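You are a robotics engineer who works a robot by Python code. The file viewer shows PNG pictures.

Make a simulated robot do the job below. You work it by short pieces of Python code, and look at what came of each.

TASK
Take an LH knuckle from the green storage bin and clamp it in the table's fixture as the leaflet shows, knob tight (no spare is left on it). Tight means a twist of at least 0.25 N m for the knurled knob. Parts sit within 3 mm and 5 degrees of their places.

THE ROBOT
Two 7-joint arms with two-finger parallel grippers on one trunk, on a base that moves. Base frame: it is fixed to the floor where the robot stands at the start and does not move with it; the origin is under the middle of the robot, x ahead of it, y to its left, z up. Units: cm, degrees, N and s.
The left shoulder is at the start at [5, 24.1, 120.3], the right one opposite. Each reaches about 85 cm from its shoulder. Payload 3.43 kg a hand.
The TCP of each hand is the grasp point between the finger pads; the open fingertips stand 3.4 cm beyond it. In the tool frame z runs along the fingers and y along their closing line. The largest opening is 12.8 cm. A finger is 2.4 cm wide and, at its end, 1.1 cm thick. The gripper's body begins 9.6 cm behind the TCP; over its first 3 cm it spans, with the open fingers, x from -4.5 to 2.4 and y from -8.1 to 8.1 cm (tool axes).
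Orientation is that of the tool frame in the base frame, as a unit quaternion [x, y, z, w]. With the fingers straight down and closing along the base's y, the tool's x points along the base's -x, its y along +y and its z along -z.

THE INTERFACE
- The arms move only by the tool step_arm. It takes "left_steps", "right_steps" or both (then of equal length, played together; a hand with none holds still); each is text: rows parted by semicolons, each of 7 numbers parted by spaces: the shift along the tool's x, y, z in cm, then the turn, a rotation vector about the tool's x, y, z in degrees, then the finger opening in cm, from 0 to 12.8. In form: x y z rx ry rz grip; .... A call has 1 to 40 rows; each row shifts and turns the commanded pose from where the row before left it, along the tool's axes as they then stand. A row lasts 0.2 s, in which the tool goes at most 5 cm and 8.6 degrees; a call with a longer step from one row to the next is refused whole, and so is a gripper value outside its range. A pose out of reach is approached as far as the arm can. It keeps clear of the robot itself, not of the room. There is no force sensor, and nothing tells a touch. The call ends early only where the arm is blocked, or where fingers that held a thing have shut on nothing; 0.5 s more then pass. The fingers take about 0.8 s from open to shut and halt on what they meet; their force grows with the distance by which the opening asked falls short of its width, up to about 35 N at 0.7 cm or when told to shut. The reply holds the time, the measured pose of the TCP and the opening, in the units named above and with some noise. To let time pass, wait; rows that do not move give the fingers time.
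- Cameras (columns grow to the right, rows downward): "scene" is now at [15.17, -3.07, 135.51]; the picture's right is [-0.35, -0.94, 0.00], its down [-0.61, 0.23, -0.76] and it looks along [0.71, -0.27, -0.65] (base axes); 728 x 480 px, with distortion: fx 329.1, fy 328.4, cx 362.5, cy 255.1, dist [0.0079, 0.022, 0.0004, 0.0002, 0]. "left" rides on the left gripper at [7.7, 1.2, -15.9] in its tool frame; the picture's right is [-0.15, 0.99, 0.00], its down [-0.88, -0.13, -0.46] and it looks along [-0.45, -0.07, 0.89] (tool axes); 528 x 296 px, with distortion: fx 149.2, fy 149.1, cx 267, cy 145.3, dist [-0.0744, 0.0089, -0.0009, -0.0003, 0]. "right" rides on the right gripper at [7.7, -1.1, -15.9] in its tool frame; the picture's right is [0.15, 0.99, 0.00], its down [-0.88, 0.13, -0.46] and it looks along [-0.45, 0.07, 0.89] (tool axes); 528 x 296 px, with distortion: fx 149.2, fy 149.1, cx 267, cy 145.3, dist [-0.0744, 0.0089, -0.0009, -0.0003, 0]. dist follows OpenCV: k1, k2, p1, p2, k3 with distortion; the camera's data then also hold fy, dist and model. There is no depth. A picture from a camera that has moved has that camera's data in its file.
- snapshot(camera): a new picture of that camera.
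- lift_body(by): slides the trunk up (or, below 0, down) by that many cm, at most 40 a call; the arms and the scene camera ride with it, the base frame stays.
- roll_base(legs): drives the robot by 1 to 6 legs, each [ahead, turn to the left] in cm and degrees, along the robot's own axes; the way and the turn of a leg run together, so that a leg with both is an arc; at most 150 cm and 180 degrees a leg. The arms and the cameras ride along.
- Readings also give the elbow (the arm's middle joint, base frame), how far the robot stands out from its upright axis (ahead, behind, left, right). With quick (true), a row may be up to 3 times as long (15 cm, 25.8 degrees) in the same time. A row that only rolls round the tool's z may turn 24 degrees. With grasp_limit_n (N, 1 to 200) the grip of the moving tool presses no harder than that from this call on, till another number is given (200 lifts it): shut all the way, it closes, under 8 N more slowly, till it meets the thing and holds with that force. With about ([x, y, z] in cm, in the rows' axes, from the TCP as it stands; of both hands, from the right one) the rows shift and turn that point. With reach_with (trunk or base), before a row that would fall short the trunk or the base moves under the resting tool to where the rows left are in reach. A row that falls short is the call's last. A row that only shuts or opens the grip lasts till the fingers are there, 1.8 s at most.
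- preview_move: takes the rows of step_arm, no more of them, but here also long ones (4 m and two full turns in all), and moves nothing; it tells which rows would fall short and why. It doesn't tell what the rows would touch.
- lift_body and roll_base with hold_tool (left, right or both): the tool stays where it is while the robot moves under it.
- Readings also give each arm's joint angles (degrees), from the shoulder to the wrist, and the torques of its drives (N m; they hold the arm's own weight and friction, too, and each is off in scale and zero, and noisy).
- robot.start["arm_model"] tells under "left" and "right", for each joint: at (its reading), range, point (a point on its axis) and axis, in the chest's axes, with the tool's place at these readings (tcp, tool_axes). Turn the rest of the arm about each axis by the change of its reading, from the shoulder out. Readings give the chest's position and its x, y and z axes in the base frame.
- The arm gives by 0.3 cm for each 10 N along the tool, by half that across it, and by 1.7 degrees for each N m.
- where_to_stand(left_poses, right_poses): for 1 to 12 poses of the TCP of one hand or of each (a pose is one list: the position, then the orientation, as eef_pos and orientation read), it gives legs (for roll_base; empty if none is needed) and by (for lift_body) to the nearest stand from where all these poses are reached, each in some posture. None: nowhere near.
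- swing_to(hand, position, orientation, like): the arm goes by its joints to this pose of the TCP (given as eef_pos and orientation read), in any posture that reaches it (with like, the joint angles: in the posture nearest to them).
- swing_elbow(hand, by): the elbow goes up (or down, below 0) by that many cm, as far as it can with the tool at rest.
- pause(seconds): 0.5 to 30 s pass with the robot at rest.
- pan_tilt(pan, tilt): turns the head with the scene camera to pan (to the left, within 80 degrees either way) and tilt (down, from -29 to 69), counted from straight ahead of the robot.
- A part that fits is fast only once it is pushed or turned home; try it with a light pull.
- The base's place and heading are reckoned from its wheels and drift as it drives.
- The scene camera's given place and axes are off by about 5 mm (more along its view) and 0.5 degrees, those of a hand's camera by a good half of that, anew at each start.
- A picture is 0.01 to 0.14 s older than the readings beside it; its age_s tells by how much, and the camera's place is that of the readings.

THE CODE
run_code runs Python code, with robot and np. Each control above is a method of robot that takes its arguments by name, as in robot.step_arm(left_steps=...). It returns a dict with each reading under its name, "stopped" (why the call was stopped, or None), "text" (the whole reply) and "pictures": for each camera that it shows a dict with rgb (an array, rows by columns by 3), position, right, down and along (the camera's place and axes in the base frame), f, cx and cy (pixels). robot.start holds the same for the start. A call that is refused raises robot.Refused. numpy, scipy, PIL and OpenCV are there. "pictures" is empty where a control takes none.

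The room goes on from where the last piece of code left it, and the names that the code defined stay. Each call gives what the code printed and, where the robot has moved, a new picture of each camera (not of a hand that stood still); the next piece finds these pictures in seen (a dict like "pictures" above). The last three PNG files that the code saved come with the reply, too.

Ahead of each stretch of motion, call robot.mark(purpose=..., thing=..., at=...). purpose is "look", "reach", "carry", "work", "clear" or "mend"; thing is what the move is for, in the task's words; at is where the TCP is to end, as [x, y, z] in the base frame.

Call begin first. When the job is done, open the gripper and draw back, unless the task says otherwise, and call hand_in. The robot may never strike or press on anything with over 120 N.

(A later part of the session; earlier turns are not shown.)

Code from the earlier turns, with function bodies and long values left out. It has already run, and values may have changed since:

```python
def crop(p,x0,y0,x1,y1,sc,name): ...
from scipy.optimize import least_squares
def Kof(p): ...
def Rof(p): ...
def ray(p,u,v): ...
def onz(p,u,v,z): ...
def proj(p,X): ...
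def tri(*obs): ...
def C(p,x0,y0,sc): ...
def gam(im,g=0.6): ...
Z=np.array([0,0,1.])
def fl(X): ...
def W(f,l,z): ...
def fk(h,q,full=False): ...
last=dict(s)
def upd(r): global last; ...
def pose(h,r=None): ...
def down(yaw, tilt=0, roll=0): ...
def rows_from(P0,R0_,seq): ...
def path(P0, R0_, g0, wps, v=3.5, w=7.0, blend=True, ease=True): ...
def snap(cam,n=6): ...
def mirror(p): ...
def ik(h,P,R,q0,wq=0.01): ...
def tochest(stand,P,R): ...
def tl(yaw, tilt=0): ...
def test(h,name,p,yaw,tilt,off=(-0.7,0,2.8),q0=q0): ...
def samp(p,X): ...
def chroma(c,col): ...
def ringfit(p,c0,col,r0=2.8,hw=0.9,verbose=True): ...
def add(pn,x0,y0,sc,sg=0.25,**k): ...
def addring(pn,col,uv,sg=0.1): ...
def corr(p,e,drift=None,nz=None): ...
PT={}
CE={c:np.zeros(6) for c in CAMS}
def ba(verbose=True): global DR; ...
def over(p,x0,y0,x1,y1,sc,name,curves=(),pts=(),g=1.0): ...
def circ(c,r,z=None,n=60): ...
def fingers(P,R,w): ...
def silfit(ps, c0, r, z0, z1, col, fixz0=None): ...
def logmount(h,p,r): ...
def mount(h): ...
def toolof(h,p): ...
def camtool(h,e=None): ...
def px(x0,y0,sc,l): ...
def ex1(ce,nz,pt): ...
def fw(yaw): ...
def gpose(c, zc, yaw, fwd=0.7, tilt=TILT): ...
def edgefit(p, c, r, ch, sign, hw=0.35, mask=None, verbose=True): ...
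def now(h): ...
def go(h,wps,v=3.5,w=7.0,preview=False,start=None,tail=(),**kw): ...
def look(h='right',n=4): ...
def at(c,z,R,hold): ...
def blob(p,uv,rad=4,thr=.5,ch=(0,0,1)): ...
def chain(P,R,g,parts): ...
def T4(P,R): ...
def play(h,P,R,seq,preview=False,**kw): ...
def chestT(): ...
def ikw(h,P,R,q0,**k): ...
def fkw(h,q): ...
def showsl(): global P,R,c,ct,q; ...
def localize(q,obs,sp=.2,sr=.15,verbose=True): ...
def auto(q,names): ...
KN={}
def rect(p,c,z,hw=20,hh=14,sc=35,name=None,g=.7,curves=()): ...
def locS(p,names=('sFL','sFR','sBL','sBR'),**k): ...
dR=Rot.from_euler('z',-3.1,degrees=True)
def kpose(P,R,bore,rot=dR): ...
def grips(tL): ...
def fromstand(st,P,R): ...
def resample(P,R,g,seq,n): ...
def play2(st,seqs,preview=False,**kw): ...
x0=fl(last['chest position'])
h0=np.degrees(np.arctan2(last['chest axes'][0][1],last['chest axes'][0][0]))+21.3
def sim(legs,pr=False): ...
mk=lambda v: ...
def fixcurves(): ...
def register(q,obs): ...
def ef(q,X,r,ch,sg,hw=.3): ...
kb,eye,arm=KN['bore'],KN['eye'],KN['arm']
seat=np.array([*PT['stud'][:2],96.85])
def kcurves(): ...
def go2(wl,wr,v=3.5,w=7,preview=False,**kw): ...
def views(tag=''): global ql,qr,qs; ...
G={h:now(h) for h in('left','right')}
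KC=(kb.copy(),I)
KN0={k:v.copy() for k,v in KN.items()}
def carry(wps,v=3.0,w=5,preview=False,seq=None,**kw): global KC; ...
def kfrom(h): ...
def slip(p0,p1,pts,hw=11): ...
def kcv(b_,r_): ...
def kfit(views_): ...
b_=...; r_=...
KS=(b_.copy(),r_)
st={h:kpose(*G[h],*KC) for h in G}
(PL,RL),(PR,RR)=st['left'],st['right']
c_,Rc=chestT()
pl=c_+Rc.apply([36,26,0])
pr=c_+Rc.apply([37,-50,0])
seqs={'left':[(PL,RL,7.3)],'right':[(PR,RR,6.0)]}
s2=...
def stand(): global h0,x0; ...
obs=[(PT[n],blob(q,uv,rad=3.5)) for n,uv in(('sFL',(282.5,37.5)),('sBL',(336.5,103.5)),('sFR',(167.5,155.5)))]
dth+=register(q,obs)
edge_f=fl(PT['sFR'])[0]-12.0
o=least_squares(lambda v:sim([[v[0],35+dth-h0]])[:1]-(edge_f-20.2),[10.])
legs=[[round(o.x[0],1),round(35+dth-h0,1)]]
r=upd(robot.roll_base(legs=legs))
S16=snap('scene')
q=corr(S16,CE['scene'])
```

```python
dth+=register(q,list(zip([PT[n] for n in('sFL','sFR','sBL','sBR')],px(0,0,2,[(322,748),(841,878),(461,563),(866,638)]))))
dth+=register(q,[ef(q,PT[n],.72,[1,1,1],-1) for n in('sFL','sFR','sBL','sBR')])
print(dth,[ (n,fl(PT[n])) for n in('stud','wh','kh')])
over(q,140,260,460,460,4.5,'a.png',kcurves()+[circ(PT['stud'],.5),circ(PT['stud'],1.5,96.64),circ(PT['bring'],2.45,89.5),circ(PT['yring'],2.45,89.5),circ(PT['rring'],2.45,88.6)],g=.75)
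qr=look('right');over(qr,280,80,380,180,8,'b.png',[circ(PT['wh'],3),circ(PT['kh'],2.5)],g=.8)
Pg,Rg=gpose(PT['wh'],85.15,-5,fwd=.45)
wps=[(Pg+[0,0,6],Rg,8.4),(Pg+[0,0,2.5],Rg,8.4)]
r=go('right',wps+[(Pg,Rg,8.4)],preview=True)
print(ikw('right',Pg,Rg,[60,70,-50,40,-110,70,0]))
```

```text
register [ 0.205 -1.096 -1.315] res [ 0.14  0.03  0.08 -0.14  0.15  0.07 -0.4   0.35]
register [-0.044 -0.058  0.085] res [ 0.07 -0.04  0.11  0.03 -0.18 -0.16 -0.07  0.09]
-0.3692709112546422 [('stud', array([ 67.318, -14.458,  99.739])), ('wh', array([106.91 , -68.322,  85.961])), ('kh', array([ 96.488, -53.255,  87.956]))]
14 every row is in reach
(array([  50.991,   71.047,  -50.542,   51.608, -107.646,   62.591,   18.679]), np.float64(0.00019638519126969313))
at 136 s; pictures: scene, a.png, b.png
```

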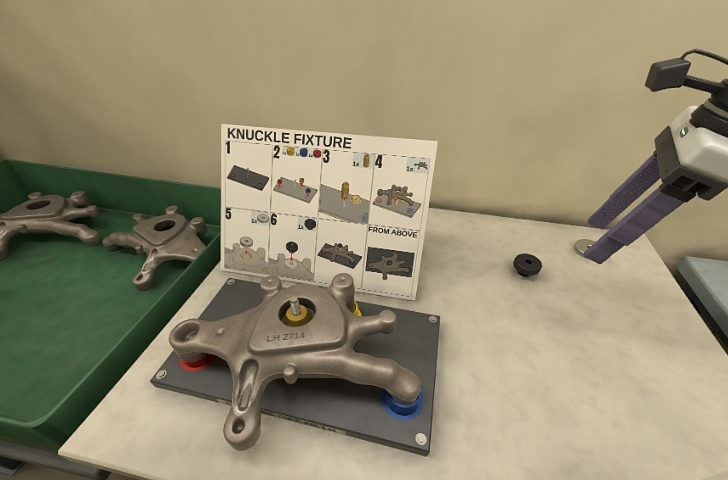

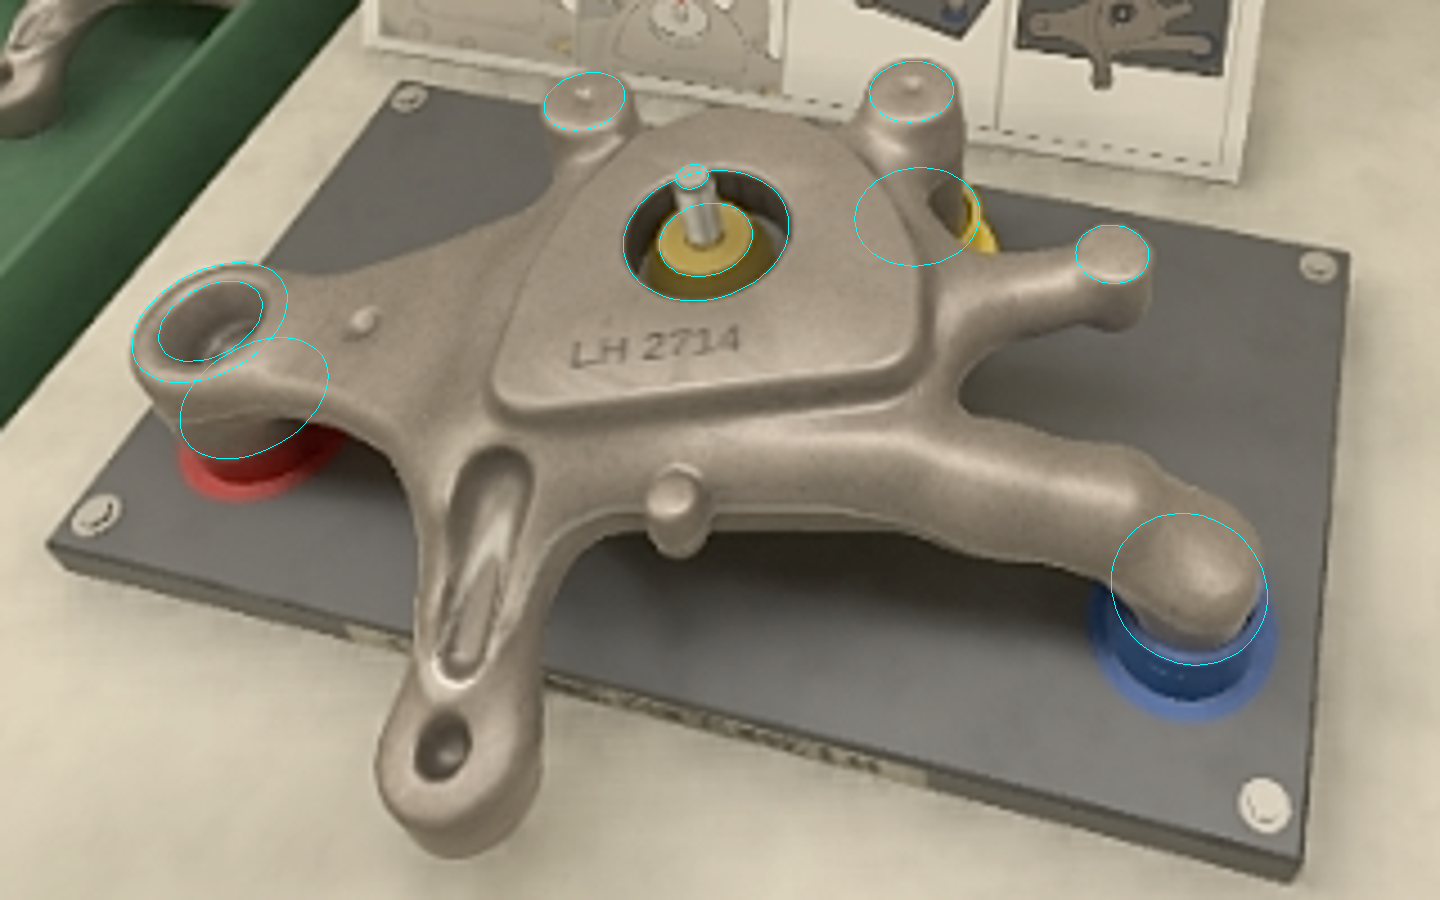

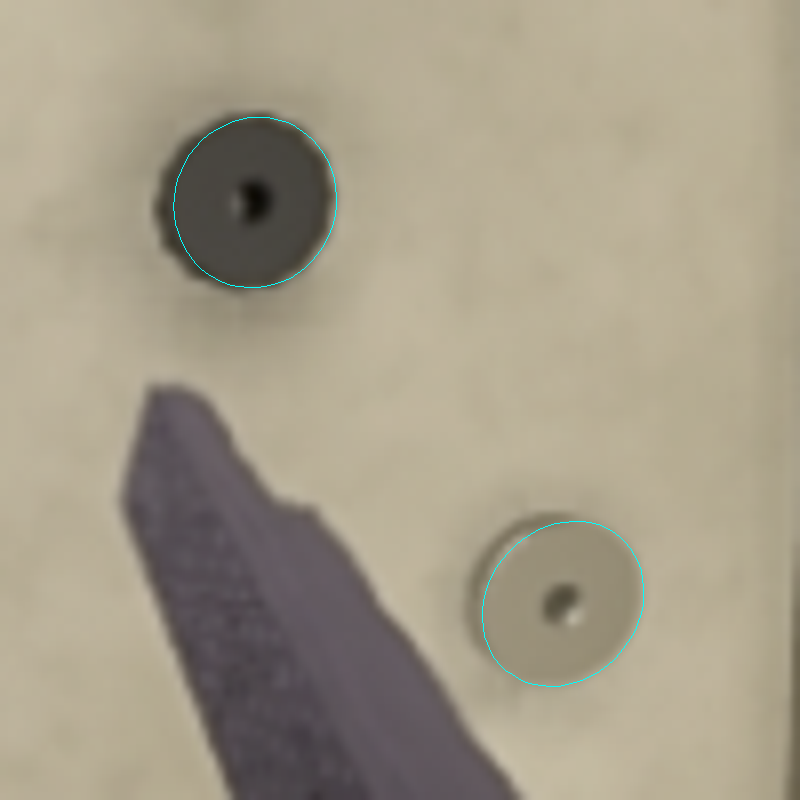

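```python
Pg,Rg=gpose(PT['wh'],85.15,0,fwd=.2,tilt=16)
wps=[(Pg+[0,0,6],Rg,8.4),(Pg+[0,0,2.2],Rg,8.4)]
r=go('right',wps+[(Pg,Rg,8.4)],preview=True)
if 'every row' in r['text']:
    robot.mark(purpose='reach',thing='washer',at=Pg.round(1).tolist())
    go('right',wps)
    q=look('right',8);P,R=now('right');qs=look('scene')
    cw=edgefit(q,PT['wh'],3.0,[1,1,1],1,hw=.4);edgefit(q,cw,.6,[1,1,1],1,hw=.3)
    over(q,200,80,340,180,8,'a.png',[circ(cw,3),circ(cw,.6)],g=.8)
    over(qs,540,200,660,290,10,'b.png',[circ(PT['wh'],3),circ(PT['wh'],3,85)]+fingers(P,R,8.2),g=.8)
```

```text
14 every row is in reach
right 13 rows; t 139.1 at [106.841 -68.186  90.869] err [ 0.132  0.137 -0.08 ] read err [ 0.025 -0.014 -0.069] rot err [ 0.108  0.374 -0.164] w 8.47 
  q [77.6, 66.0, -83.9, 34.8, -89.4, 67.2, 3.6] tq [11.16, 3.98, 3.72, 0.21, -0.08, -0.48, 0.09] chest [10.51, -43.23, 120.16]
circle [106.677 -68.185  85.961] r 3.09 44 0.027
circle [106.834 -68.1    85.961] r 0.702 44 0.008
at 139 s; pictures: scene, right, a.png, b.png
```

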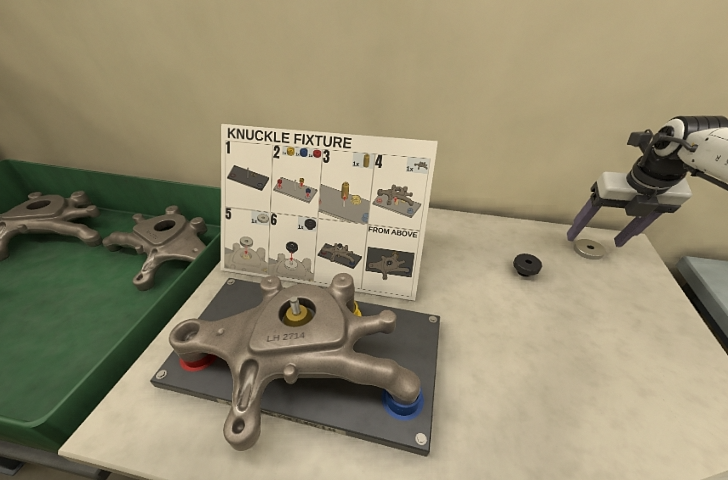

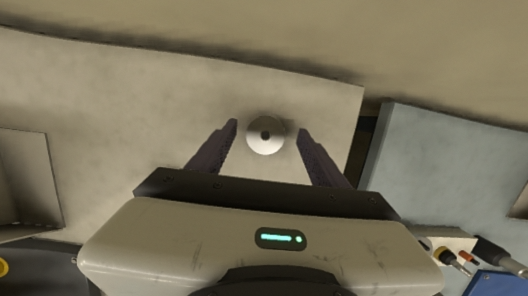

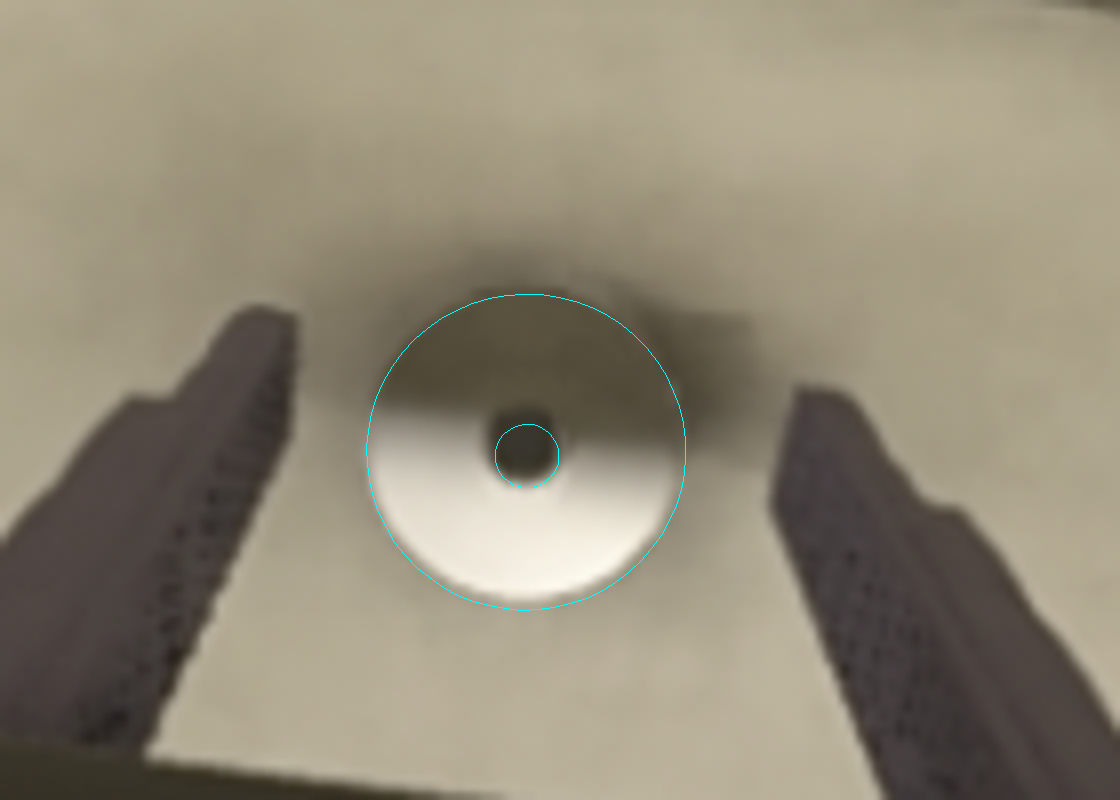

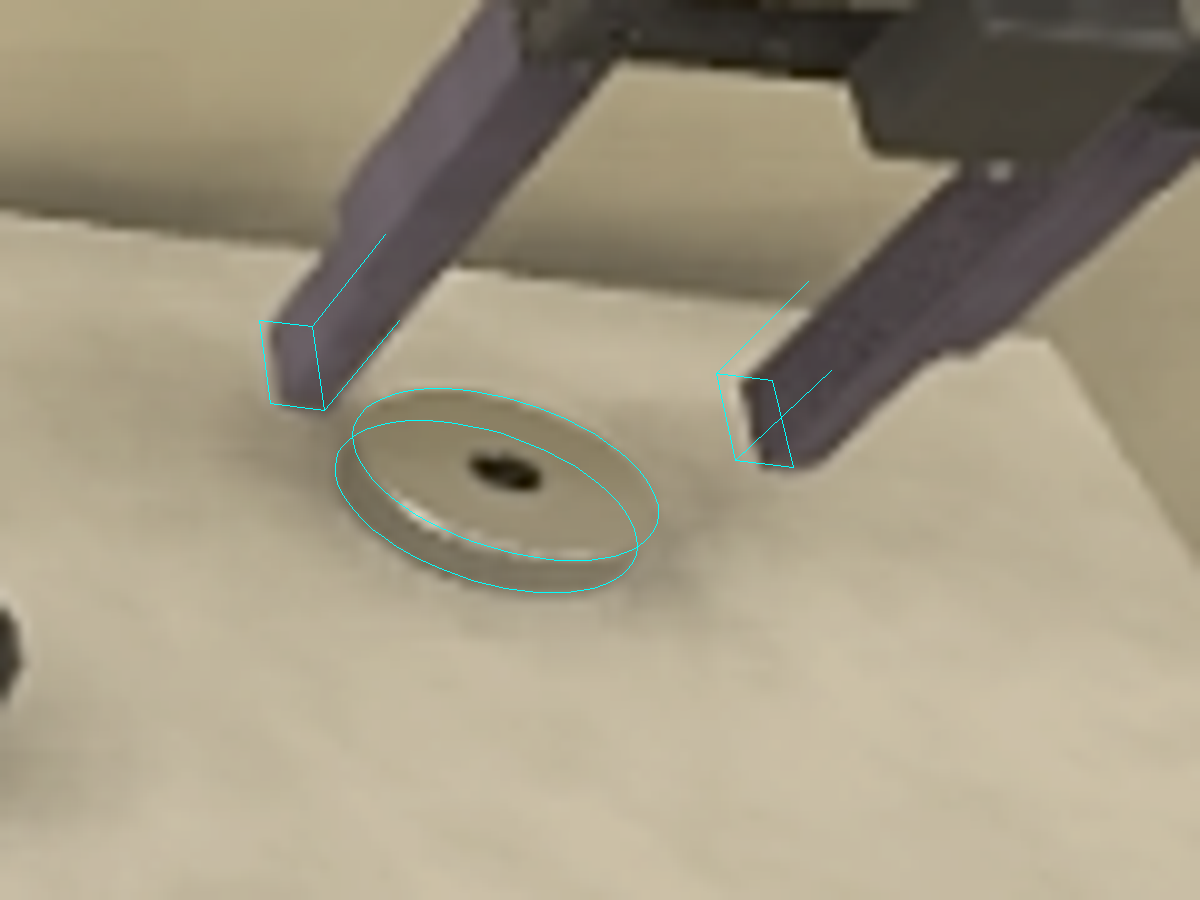

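```python
cw=onz(q,*px(200,80,8,[(525,447)])[0],85.96);print(fl(cw))
Pg,Rg=gpose(cw,85.17,0,fwd=.25,tilt=16)
go('right',[(Pg,Rg,7.6)],v=1.0)
P,R=now('right');print(fl(P+R.apply([-1.2,0,3.4])))
q=look('right');c=edgefit(q,cw,.68,[1,1,1],1,hw=.25)
if np.linalg.norm(c-cw)<.3 and P[2]-Pg[2]<.15:
    go('right',[],tail=[0.0])
qW=look('right',8);P,R=now('right');qs=look('scene')
over(qW,200,80,340,180,8,'a.png',[circ(cw,3),circ(cw,.65)],g=.8)
over(qs,540,200,660,290,10,'b.png',[circ(PT['wh'],3),circ(PT['wh'],3,85)],g=.8)
```

```text
[106.842 -68.123  85.96 ]
right 4 rows; t 140.4 at [106.546 -68.106  88.797] err [-0.046  0.017  0.028] read err [-0.038 -0.027  0.021] rot err [ 0.239 -0.192  0.252] w 7.57 
  q [76.4, 66.5, -88.6, 36.3, -85.0, 62.8, 3.9] tq [10.44, 3.83, 3.83, -0.29, -0.07, -0.48, 0.07] chest [10.52, -43.23, 120.19]
[106.342 -68.092  85.197]
circle [106.886 -68.133  85.96 ] r 0.591 72 0.016
right 1 rows; t 141.6 at [106.569 -68.217  88.863] err [ 0.024 -0.111  0.066] read err [-0.014 -0.041 -0.027] rot err [-0.525 -0.068 -0.067] w 5.93 
  q [76.5, 66.6, -88.9, 37.0, -85.6, 62.7, 4.5] tq [10.57, 4.2, 4.44, -0.45, 0.11, -0.46, -0.02] chest [10.52, -43.23, 120.19]
at 142 s; pictures: scene, right, a.png, b.png
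```

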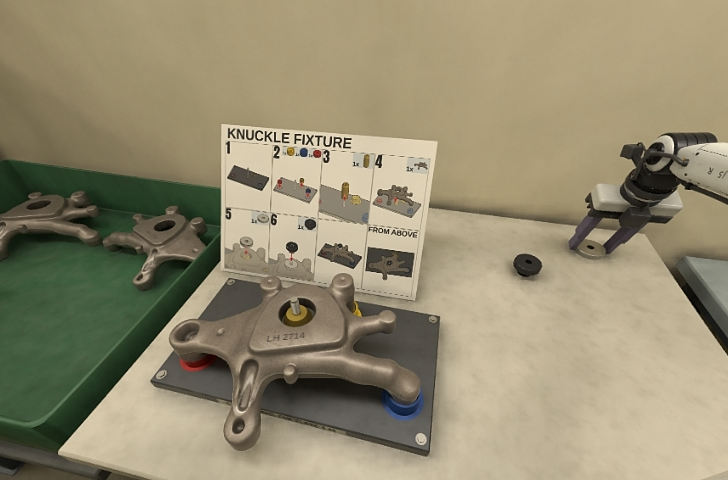

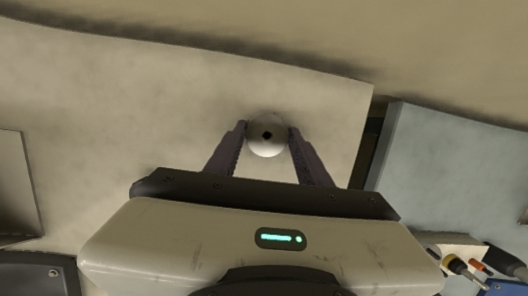

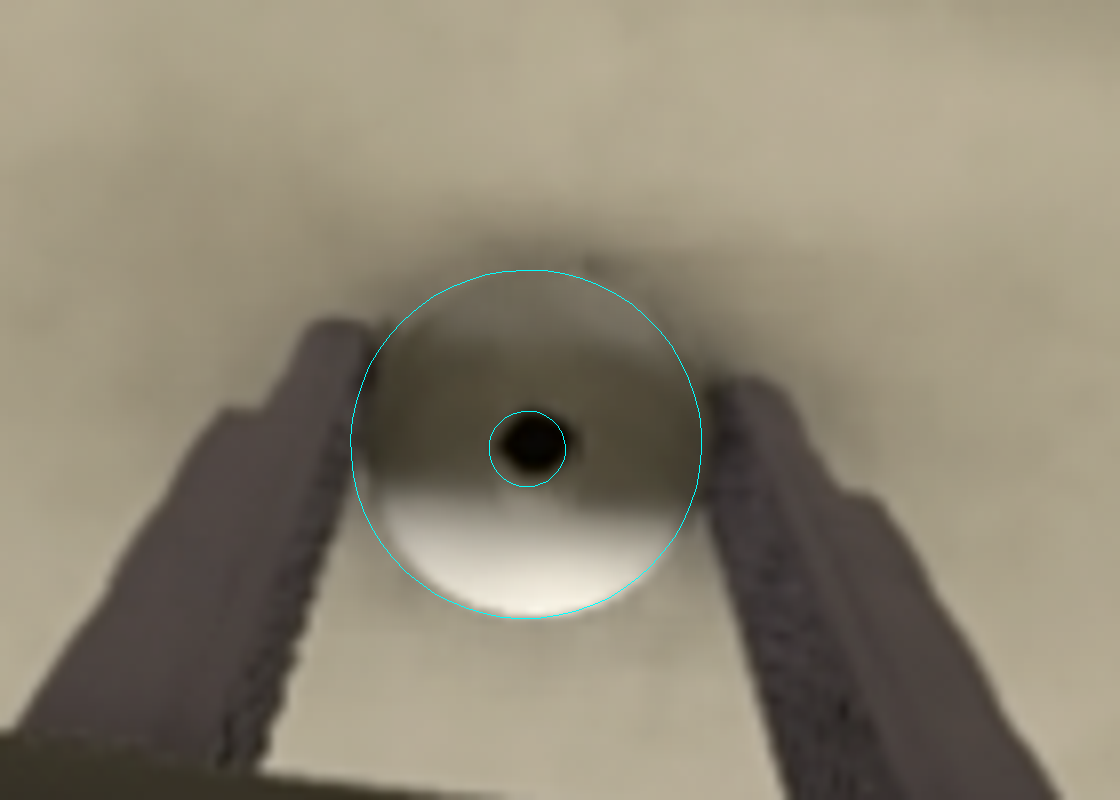

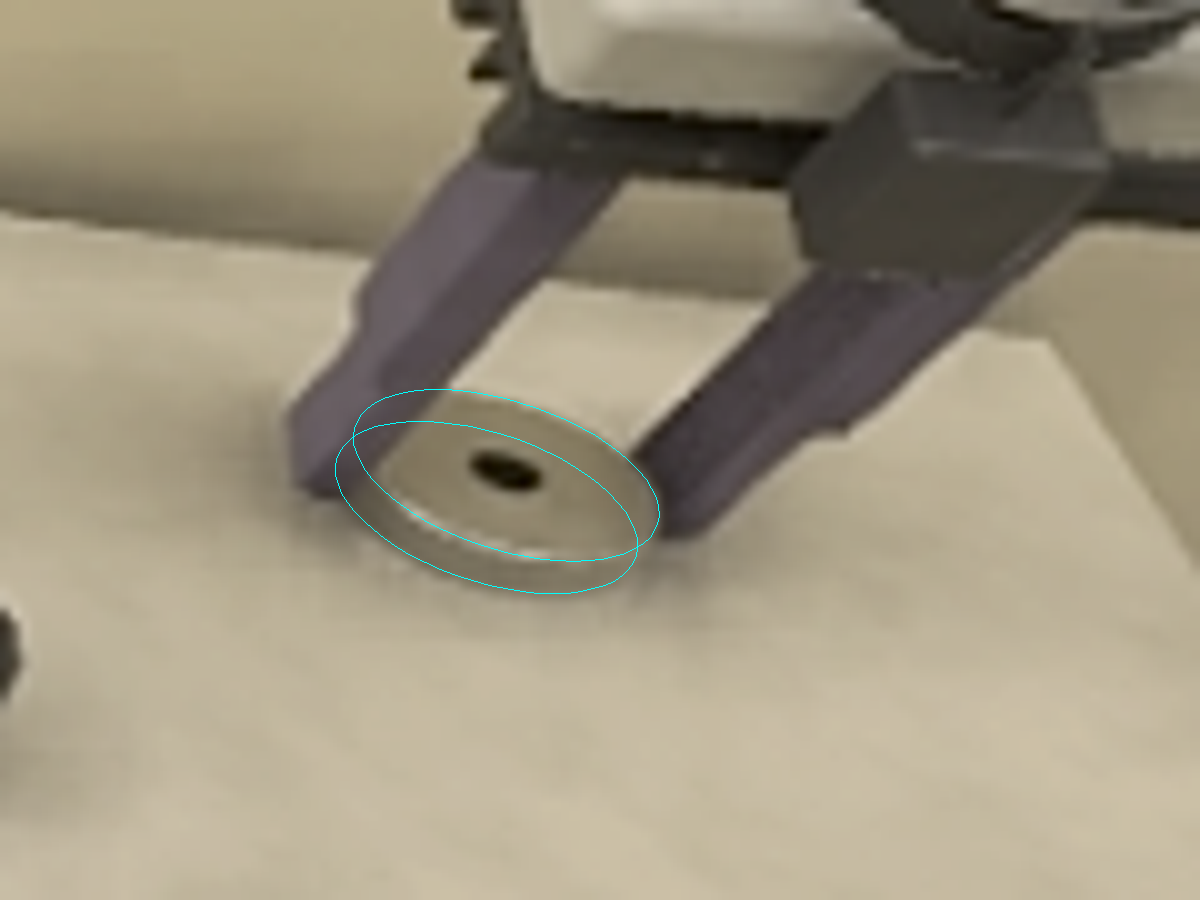

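```python
P0,R0_=now('right');c=onz(qW,*px(200,80,8,[(536,448)])[0],85.96);hold=R0_.inv().apply(c-P0);axis=R0_.inv().apply(Z);print(hold,axis)
Rp=tl(80,16);Ph=at(PT['stud']+W(-.15,.15,0),101.45,Rp,hold)
wps=[(P0+W(-1,0,5),Rg,0),(W(82,-45,103),tl(50,16),0),(Ph+W(2,-5,2),tl(77,16),0),(Ph+[0,0,1],Rp,0),(Ph,Rp,0)]
r=go('right',wps,v=3.3,preview=True)
if 'every row' in r['text']:
    robot.mark(purpose='carry',thing='washer',at=(Ph-[0,0,3.5]).round(1).tolist())
    go('right',wps,v=3.3,start=(P0,Rg))
    q=look('right',8);P,R=now('right');c=P+R.apply(hold);print(fl(c))
    over(q,220,95,320,175,10,'a.png',[circ(c,3),circ(c,.6),circ(PT['stud'],.5)],g=.8)
    qs=look('scene');over(qs,240,250,360,360,9,'b.png',[circ(c,3),circ(c-[0,0,.96],3),circ(c,.6)],g=.8)
```

```text
[-0.514  0.035  2.875] [ 0.28   0.005 -0.96 ]
24 every row is in reach
right 24 rows; t 146.9 at [ 66.702 -14.645 104.192] err [-0.379 -0.049 -0.163] read err [-0.393  0.025 -0.185] rot err [ 0.012 -0.186 -0.103] w 5.93 
  q [94.7, 31.0, -83.4, 106.1, -91.8, 83.8, 30.4] tq [14.48, 0.79, 8.41, -0.44, -0.22, -0.53, 0.02] chest [10.52, -43.31, 120.24]
[ 66.798 -14.357 101.288]
at 147 s; pictures: scene, right, a.png, b.png
```

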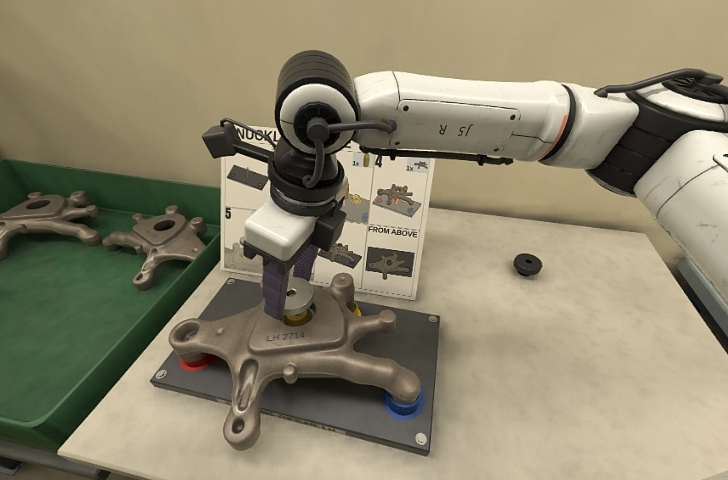

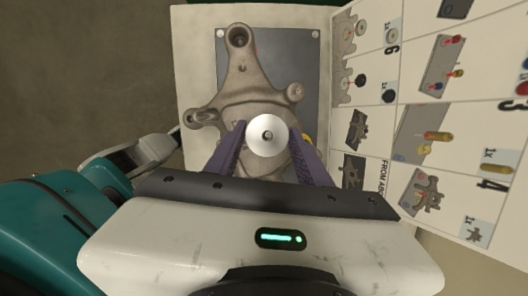

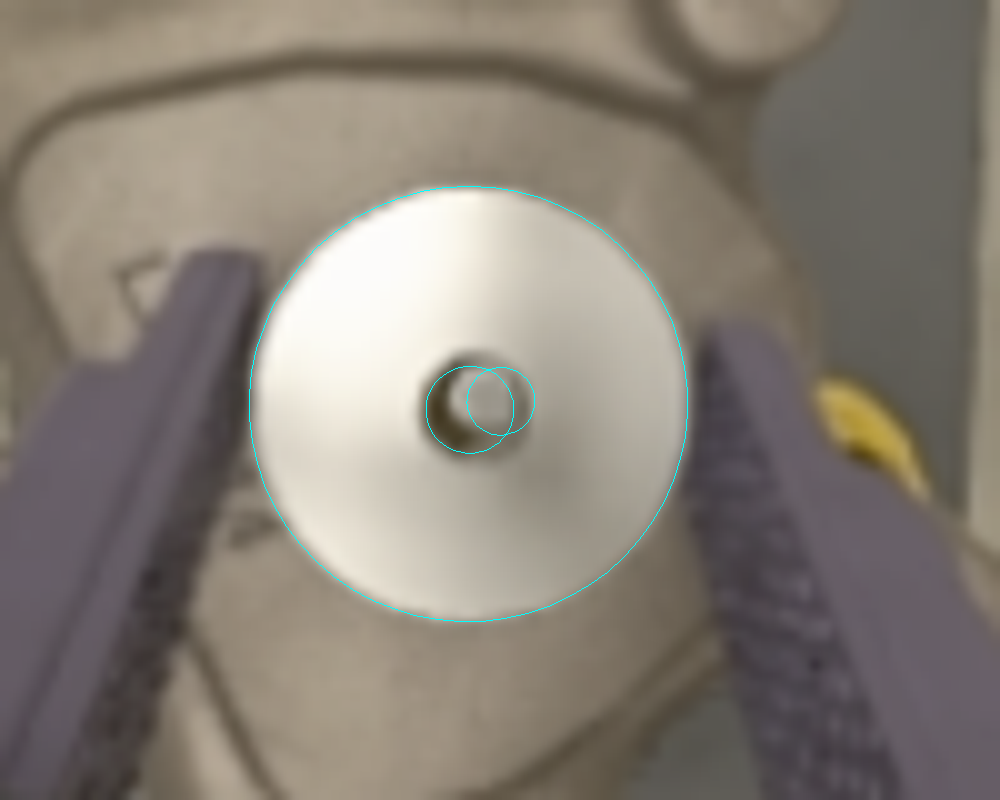

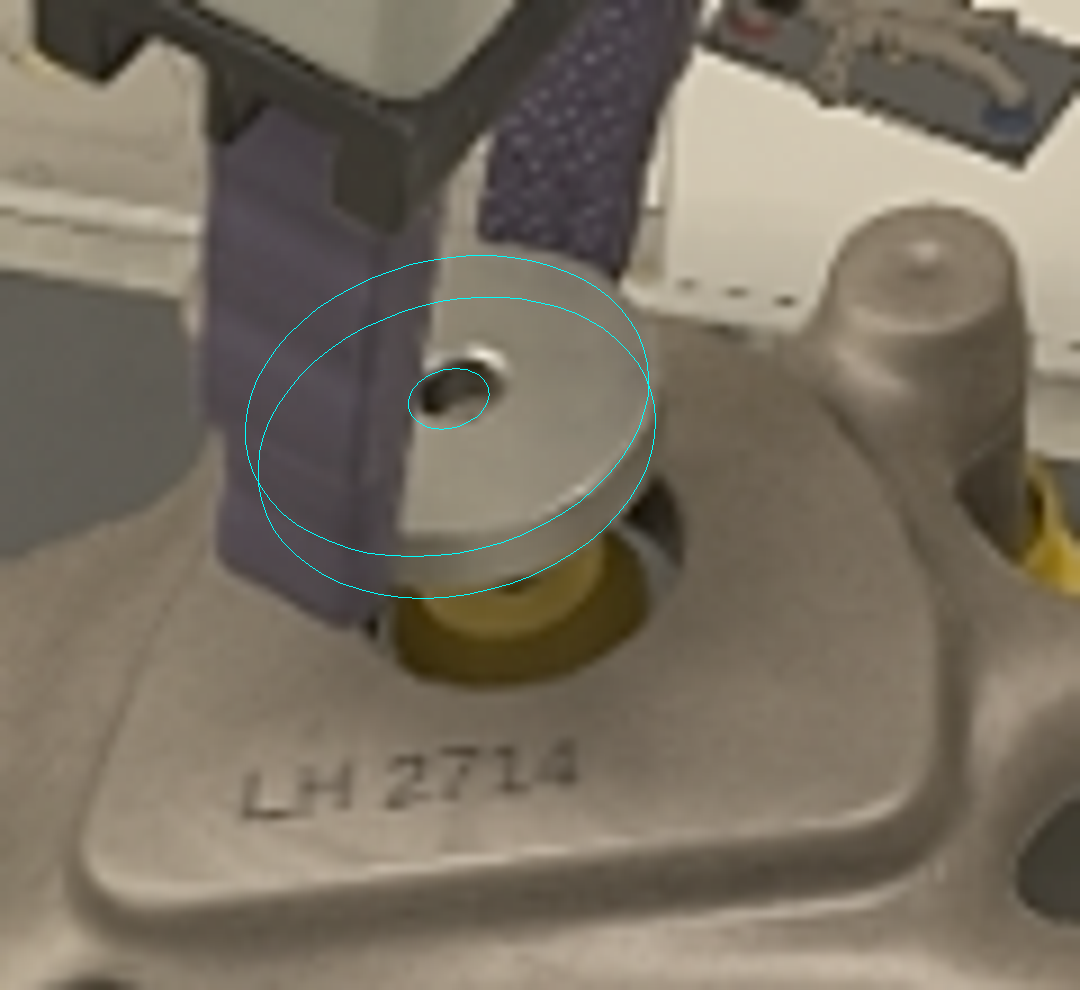

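```python
pin=onz(q,*px(220,95,10,[(486,398)])[0],99.74);d=pin-c;d[2]=0;print(fl(pin),fl(d))
offs=[onz(q,*blob(q,proj(q,PT[n])[0],rad=3.8),PT[n][2])-PT[n] for n in('sFL','sBL')];print([fl(o) for o in offs])
d2=PT['stud']+np.mean(offs,0)-c;d2[2]=0;d3=PT['stud']-onz(qs,*px(240,250,9,[(458,384)])[0],c[2]);d3[2]=0;print(fl(d2),fl(d3))
assert np.linalg.norm(d-d2)<.15 and np.linalg.norm(d-d3)<.15
d=.5*d+.25*d2+.25*d3
play('right',P,R,[(P+d+[0,0,-z],R,0) for z in(.05,.3,.7,1.1,1.5)])
q=look('right',8);P,R=now('right');c=P+R.apply(hold);print(fl(c))
over(q,220,95,320,175,10,'a.png',[circ(c,3),circ(c,.6)],g=.8)
qs=look('scene');over(qs,240,250,360,360,9,'b.png',[circ(PT['stud'],3,c[2]),circ(PT['stud'],3,c[2]-.96)],g=.8)
```

```text
[ 67.1   -14.398  99.74 ] [ 0.301 -0.041  0.   ]
[array([-0.244,  0.276,  0.   ]), array([-0.211,  0.285,  0.   ])]
[0.292 0.178 0.   ] [ 0.213 -0.077  0.   ]
Traceback (most recent call last):
  File "code74", line 5, in <module>
    assert np.linalg.norm(d-d2)<.15 and np.linalg.norm(d-d3)<.15
           ^^^^^^^^^^^^^^^^^^^^^^^^^^^^^^^^^^^^^^^^^^^^^^^^^^^^^
AssertionError
at 147 s; pictures: none, as the robot has not moved
```

```python
d=W(.28,-.04,0)
play('right',P,R,[(P+d+[0,0,-z],R,0) for z in(.05,.3,.7,1.1,1.5)])
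q=look('right',8);P,R=now('right');c=P+R.apply(hold);print(fl(c))
over(q,220,95,320,175,10,'a.png',[circ(c,3),circ(c,.6)],g=.8)
qs=look('scene');over(qs,240,250,360,360,9,'b.png',[circ(PT['stud'],3,c[2]),circ(PT['stud'],3,c[2]-.96)],g=.8)
```

```text
right 5 rows; t 148.1 at [ 66.907 -14.741 102.438] err [-0.075 -0.056 -0.254] read err [ 0.034  0.016 -0.222] rot err [-0.114  0.069 -0.04 ] w 5.93 
  q [93.1, 31.4, -84.4, 106.0, -93.4, 82.4, 29.8] tq [14.79, 1.18, 7.94, -1.01, -0.51, -0.49, 0.01] chest [10.51, -43.3, 120.24]
[ 67.    -14.459  99.533]
at 148 s; pictures: scene, right, a.png, b.png
```

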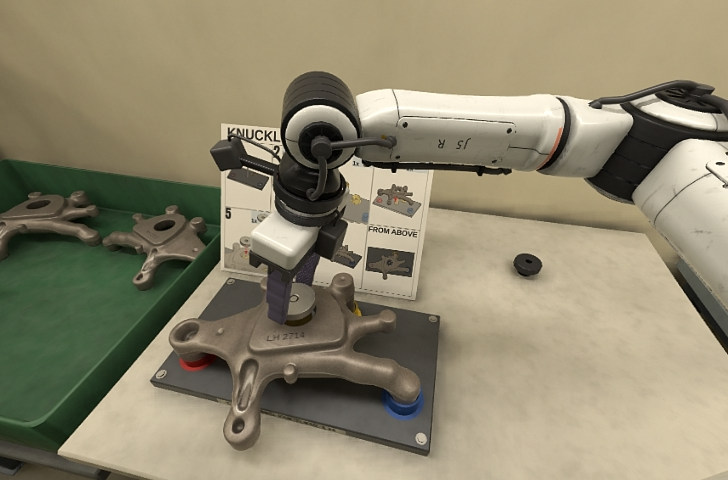

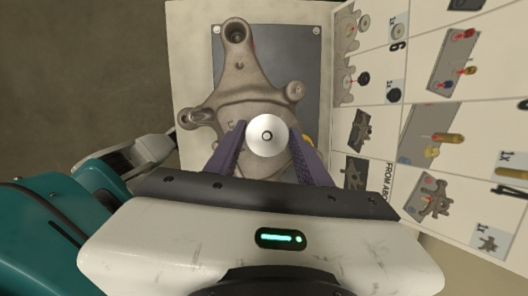

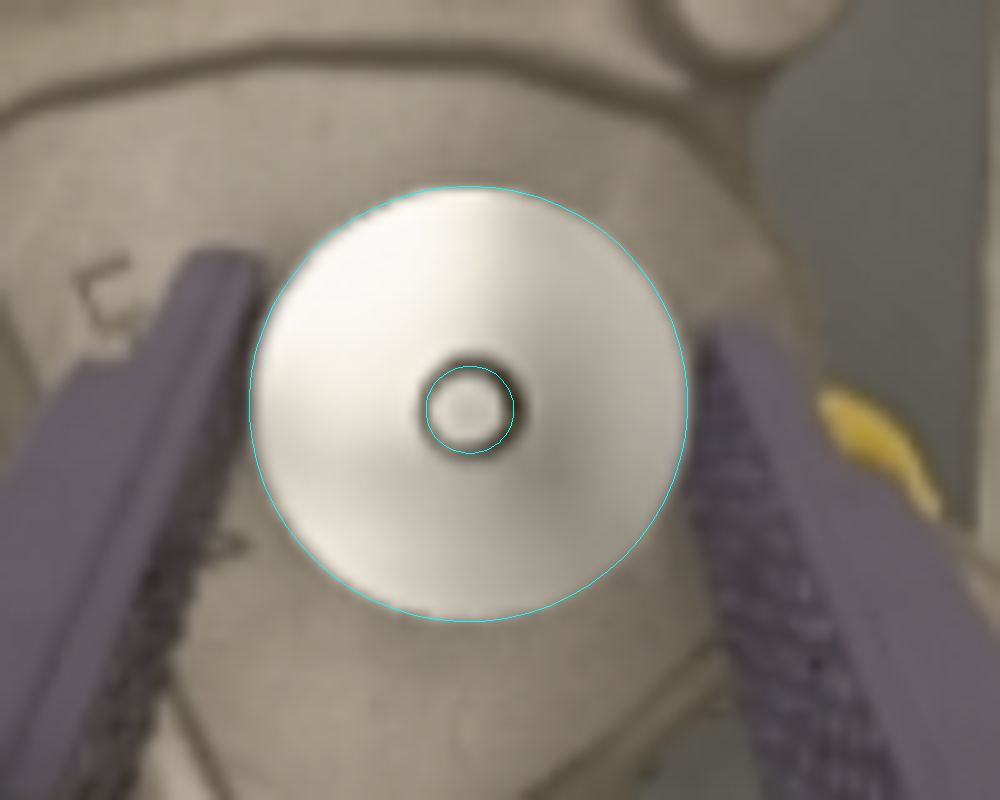

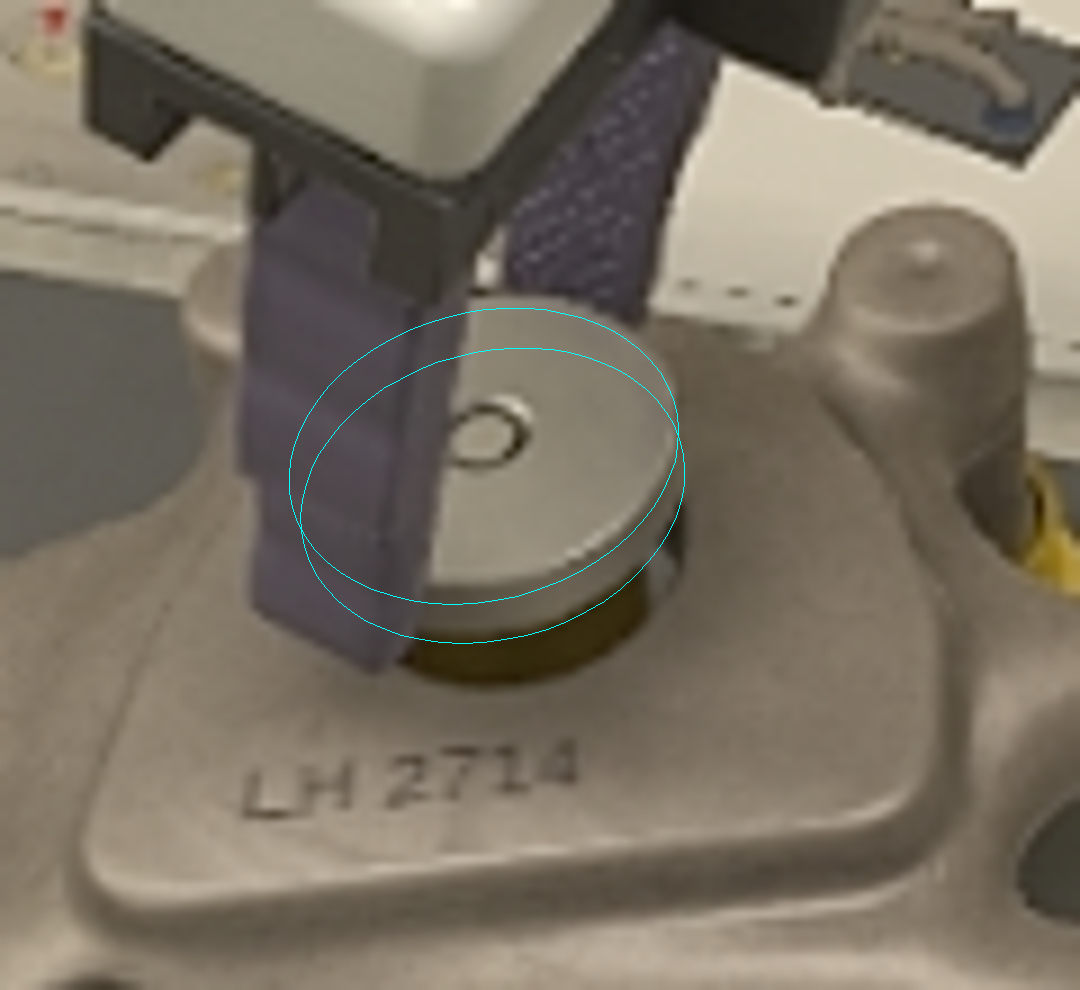

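```python
play('right',P,R,[(P+[0,0,-z],R,0) for z in(.5,1.1,1.55,1.85)])
q=look('right',8);P,R=now('right');c=P+R.apply(hold);print(fl(c))
over(q,220,95,320,175,10,'a.png',[circ(c,3),circ(c,.6)],g=.8)
qs=look('scene');over(qs,240,250,360,360,9,'b.png',[circ(PT['stud'],3,97.96),circ(PT['stud'],3,97)],g=.8)
over(qs,495,235,560,295,14,'c.png',[circ(PT['kh'],2.5),circ(PT['kh'],2.6,86.6),circ(PT['kh'],1.4,85),circ(PT['kh'],.6)],g=.5)
```

```text
right 4 rows; t 149.1 at [ 66.845 -14.676 101.082] err [-0.062  0.065  0.494] read err [0.137 0.03  0.472] rot err [ 0.135 -0.132  0.075] w 5.93 
  q [91.6, 31.7, -85.3, 106.7, -95.4, 81.1, 30.2] tq [10.17, 0.68, 4.48, -0.5, -0.28, -0.37, -0.01] chest [10.28, -43.2, 120.16]
[ 66.944 -14.387  98.177]
at 149 s; pictures: scene, right, a.png, b.png, c.png
```

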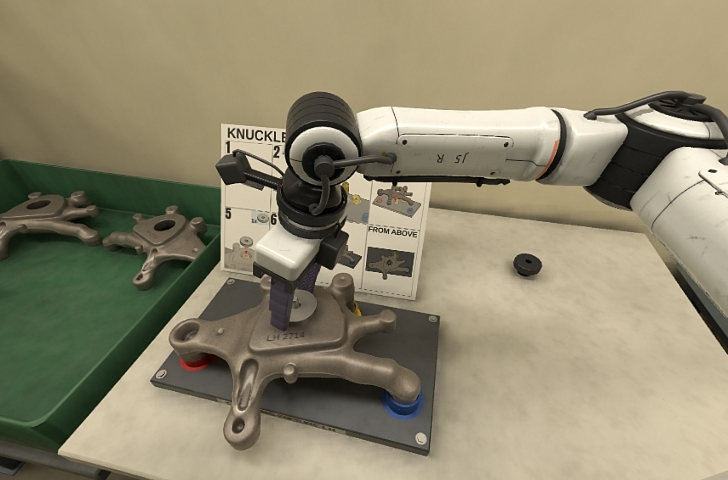

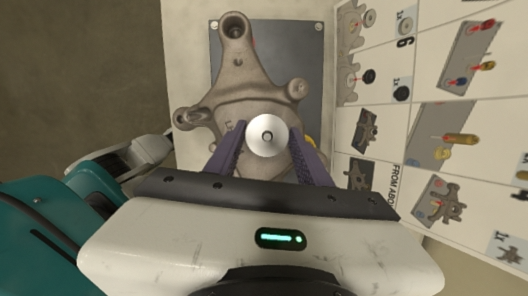

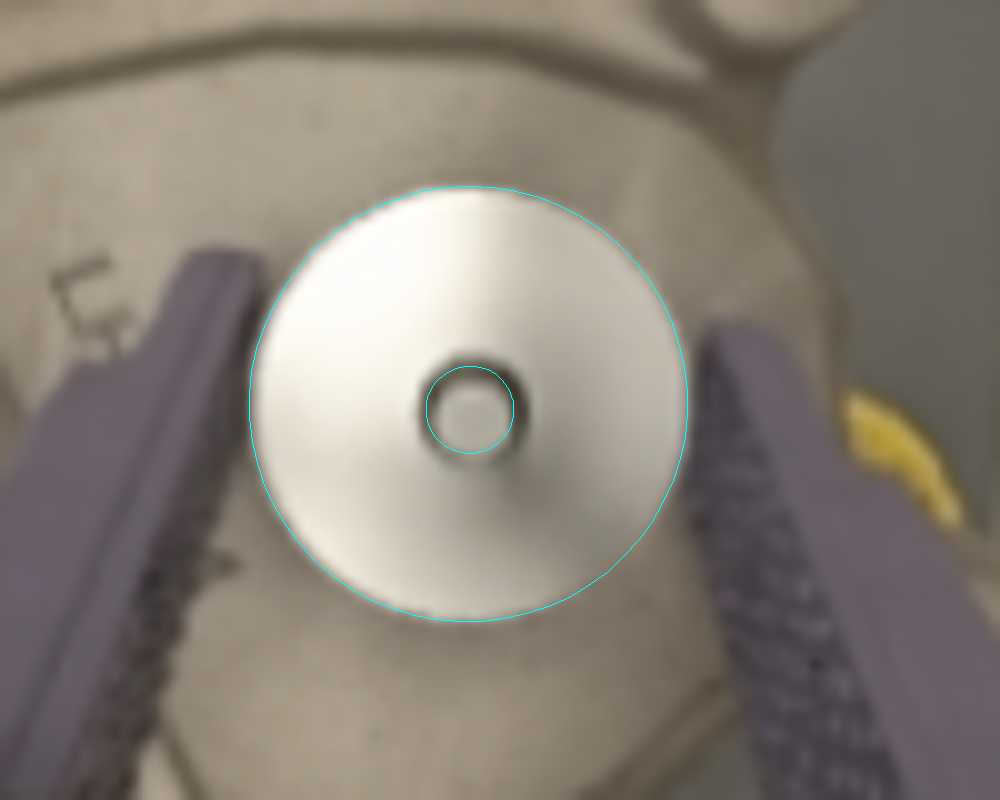

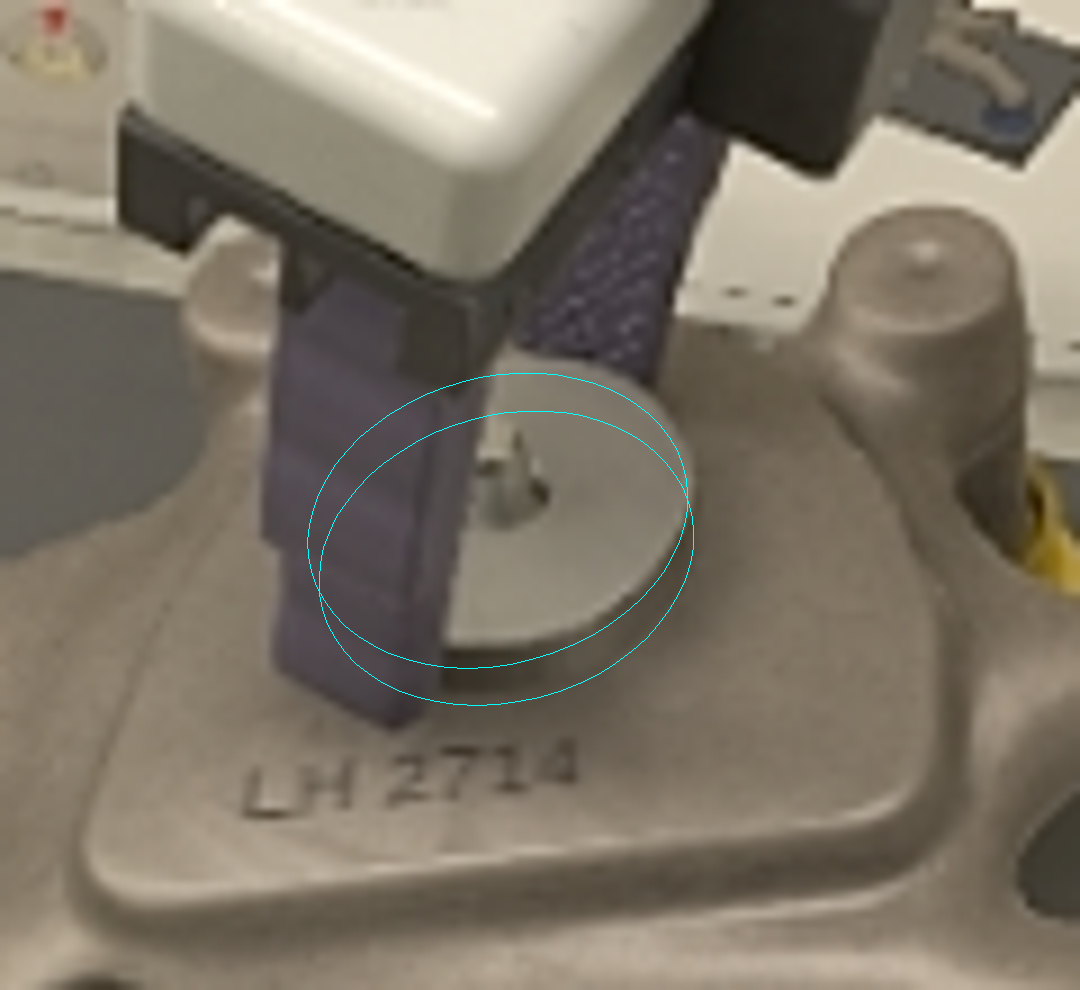

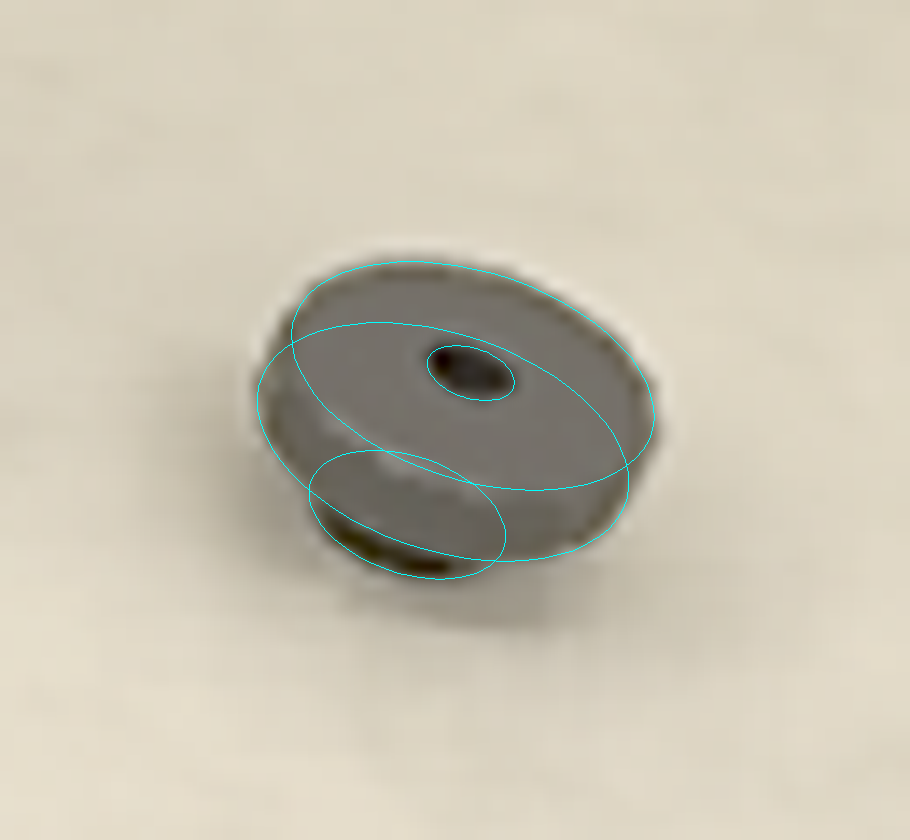

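```python
P,R=now('right');Pc=P-[0,0,.45]
Pg,Rg=gpose(PT['kh'],85.9,150,fwd=0,tilt=0)
up=P+[0,0,5]
wps=[(W(80,-38,104),tl(115,8),7.8),(Pg+[0,0,8],Rg,7.8),(Pg+[0,0,3.5],Rg,7.8)]
first=[([(P-[0,0,.05],R,0)],1),7.8]
r=play('right',Pc,R,chain(Pc,R,0,first+[([(up,R,7.8)]+wps+[(Pg,Rg,7.8)],)]),True)
if 'every row' in r['text']:
    robot.mark(purpose='clear',thing='washer',at=up.round(1).tolist())
    play('right',Pc,R,chain(Pc,R,0,first+[([(up,R,7.8)],3.5,7,True,False)]))
    R20=look('right')
    robot.mark(purpose='reach',thing='knurled knob',at=Pg.round(1).tolist())
    go('right',wps,v=3.8)
    q=look('right',8);P,R=now('right');qs=look('scene',8)
    ck=edgefit(q,PT['kh'],.6,[1,1,1],1,hw=.3)
    over(q,200,80,340,180,8,'a.png',[circ(ck,2.5),circ(ck,.6)],g=.55)
    over(qs,240,250,360,360,9,'b.png',[circ(PT['stud'],3,98.3),circ(PT['stud'],3,97.3),circ(PT['stud'],.5)],g=.8)
    over(qs,480,205,590,295,10,'c.png',[circ(PT['kh'],2.5)]+fingers(P,R,last['right_width']),g=.6)
```

```text
22 every row is in reach
right 4 rows; t 150.7 at [ 66.888 -14.998 106.272] err [ 0.043 -0.322  0.19 ] read err [ 0.032 -0.186  0.038] rot err [ 0.01  -0.068  0.055] w 7.77 
  q [96.6, 31.3, -82.3, 105.5, -89.8, 85.2, 29.6] tq [13.55, -0.24, 7.04, -1.1, -0.11, -0.28, -0.03] chest [10.39, -43.2, 120.4]
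right 16 rows; t 154.3 at [ 96.75  -53.113  92.57 ] err [ 0.262  0.141 -0.23 ] read err [ 0.296  0.391 -0.31 ] rot err [-0.078  0.284  0.137] w 7.77 
  q [80.6, 65.4, -83.7, 64.3, -92.4, 86.6, -116.7] tq [11.75, 2.7, 6.11, 0.52, -0.07, -0.1, 0.05] chest [10.42, -43.18, 120.2]
circle [ 96.638 -53.296  87.956] r 0.621 72 0.005
at 154 s; pictures: scene, right, a.png, b.png, c.png
```

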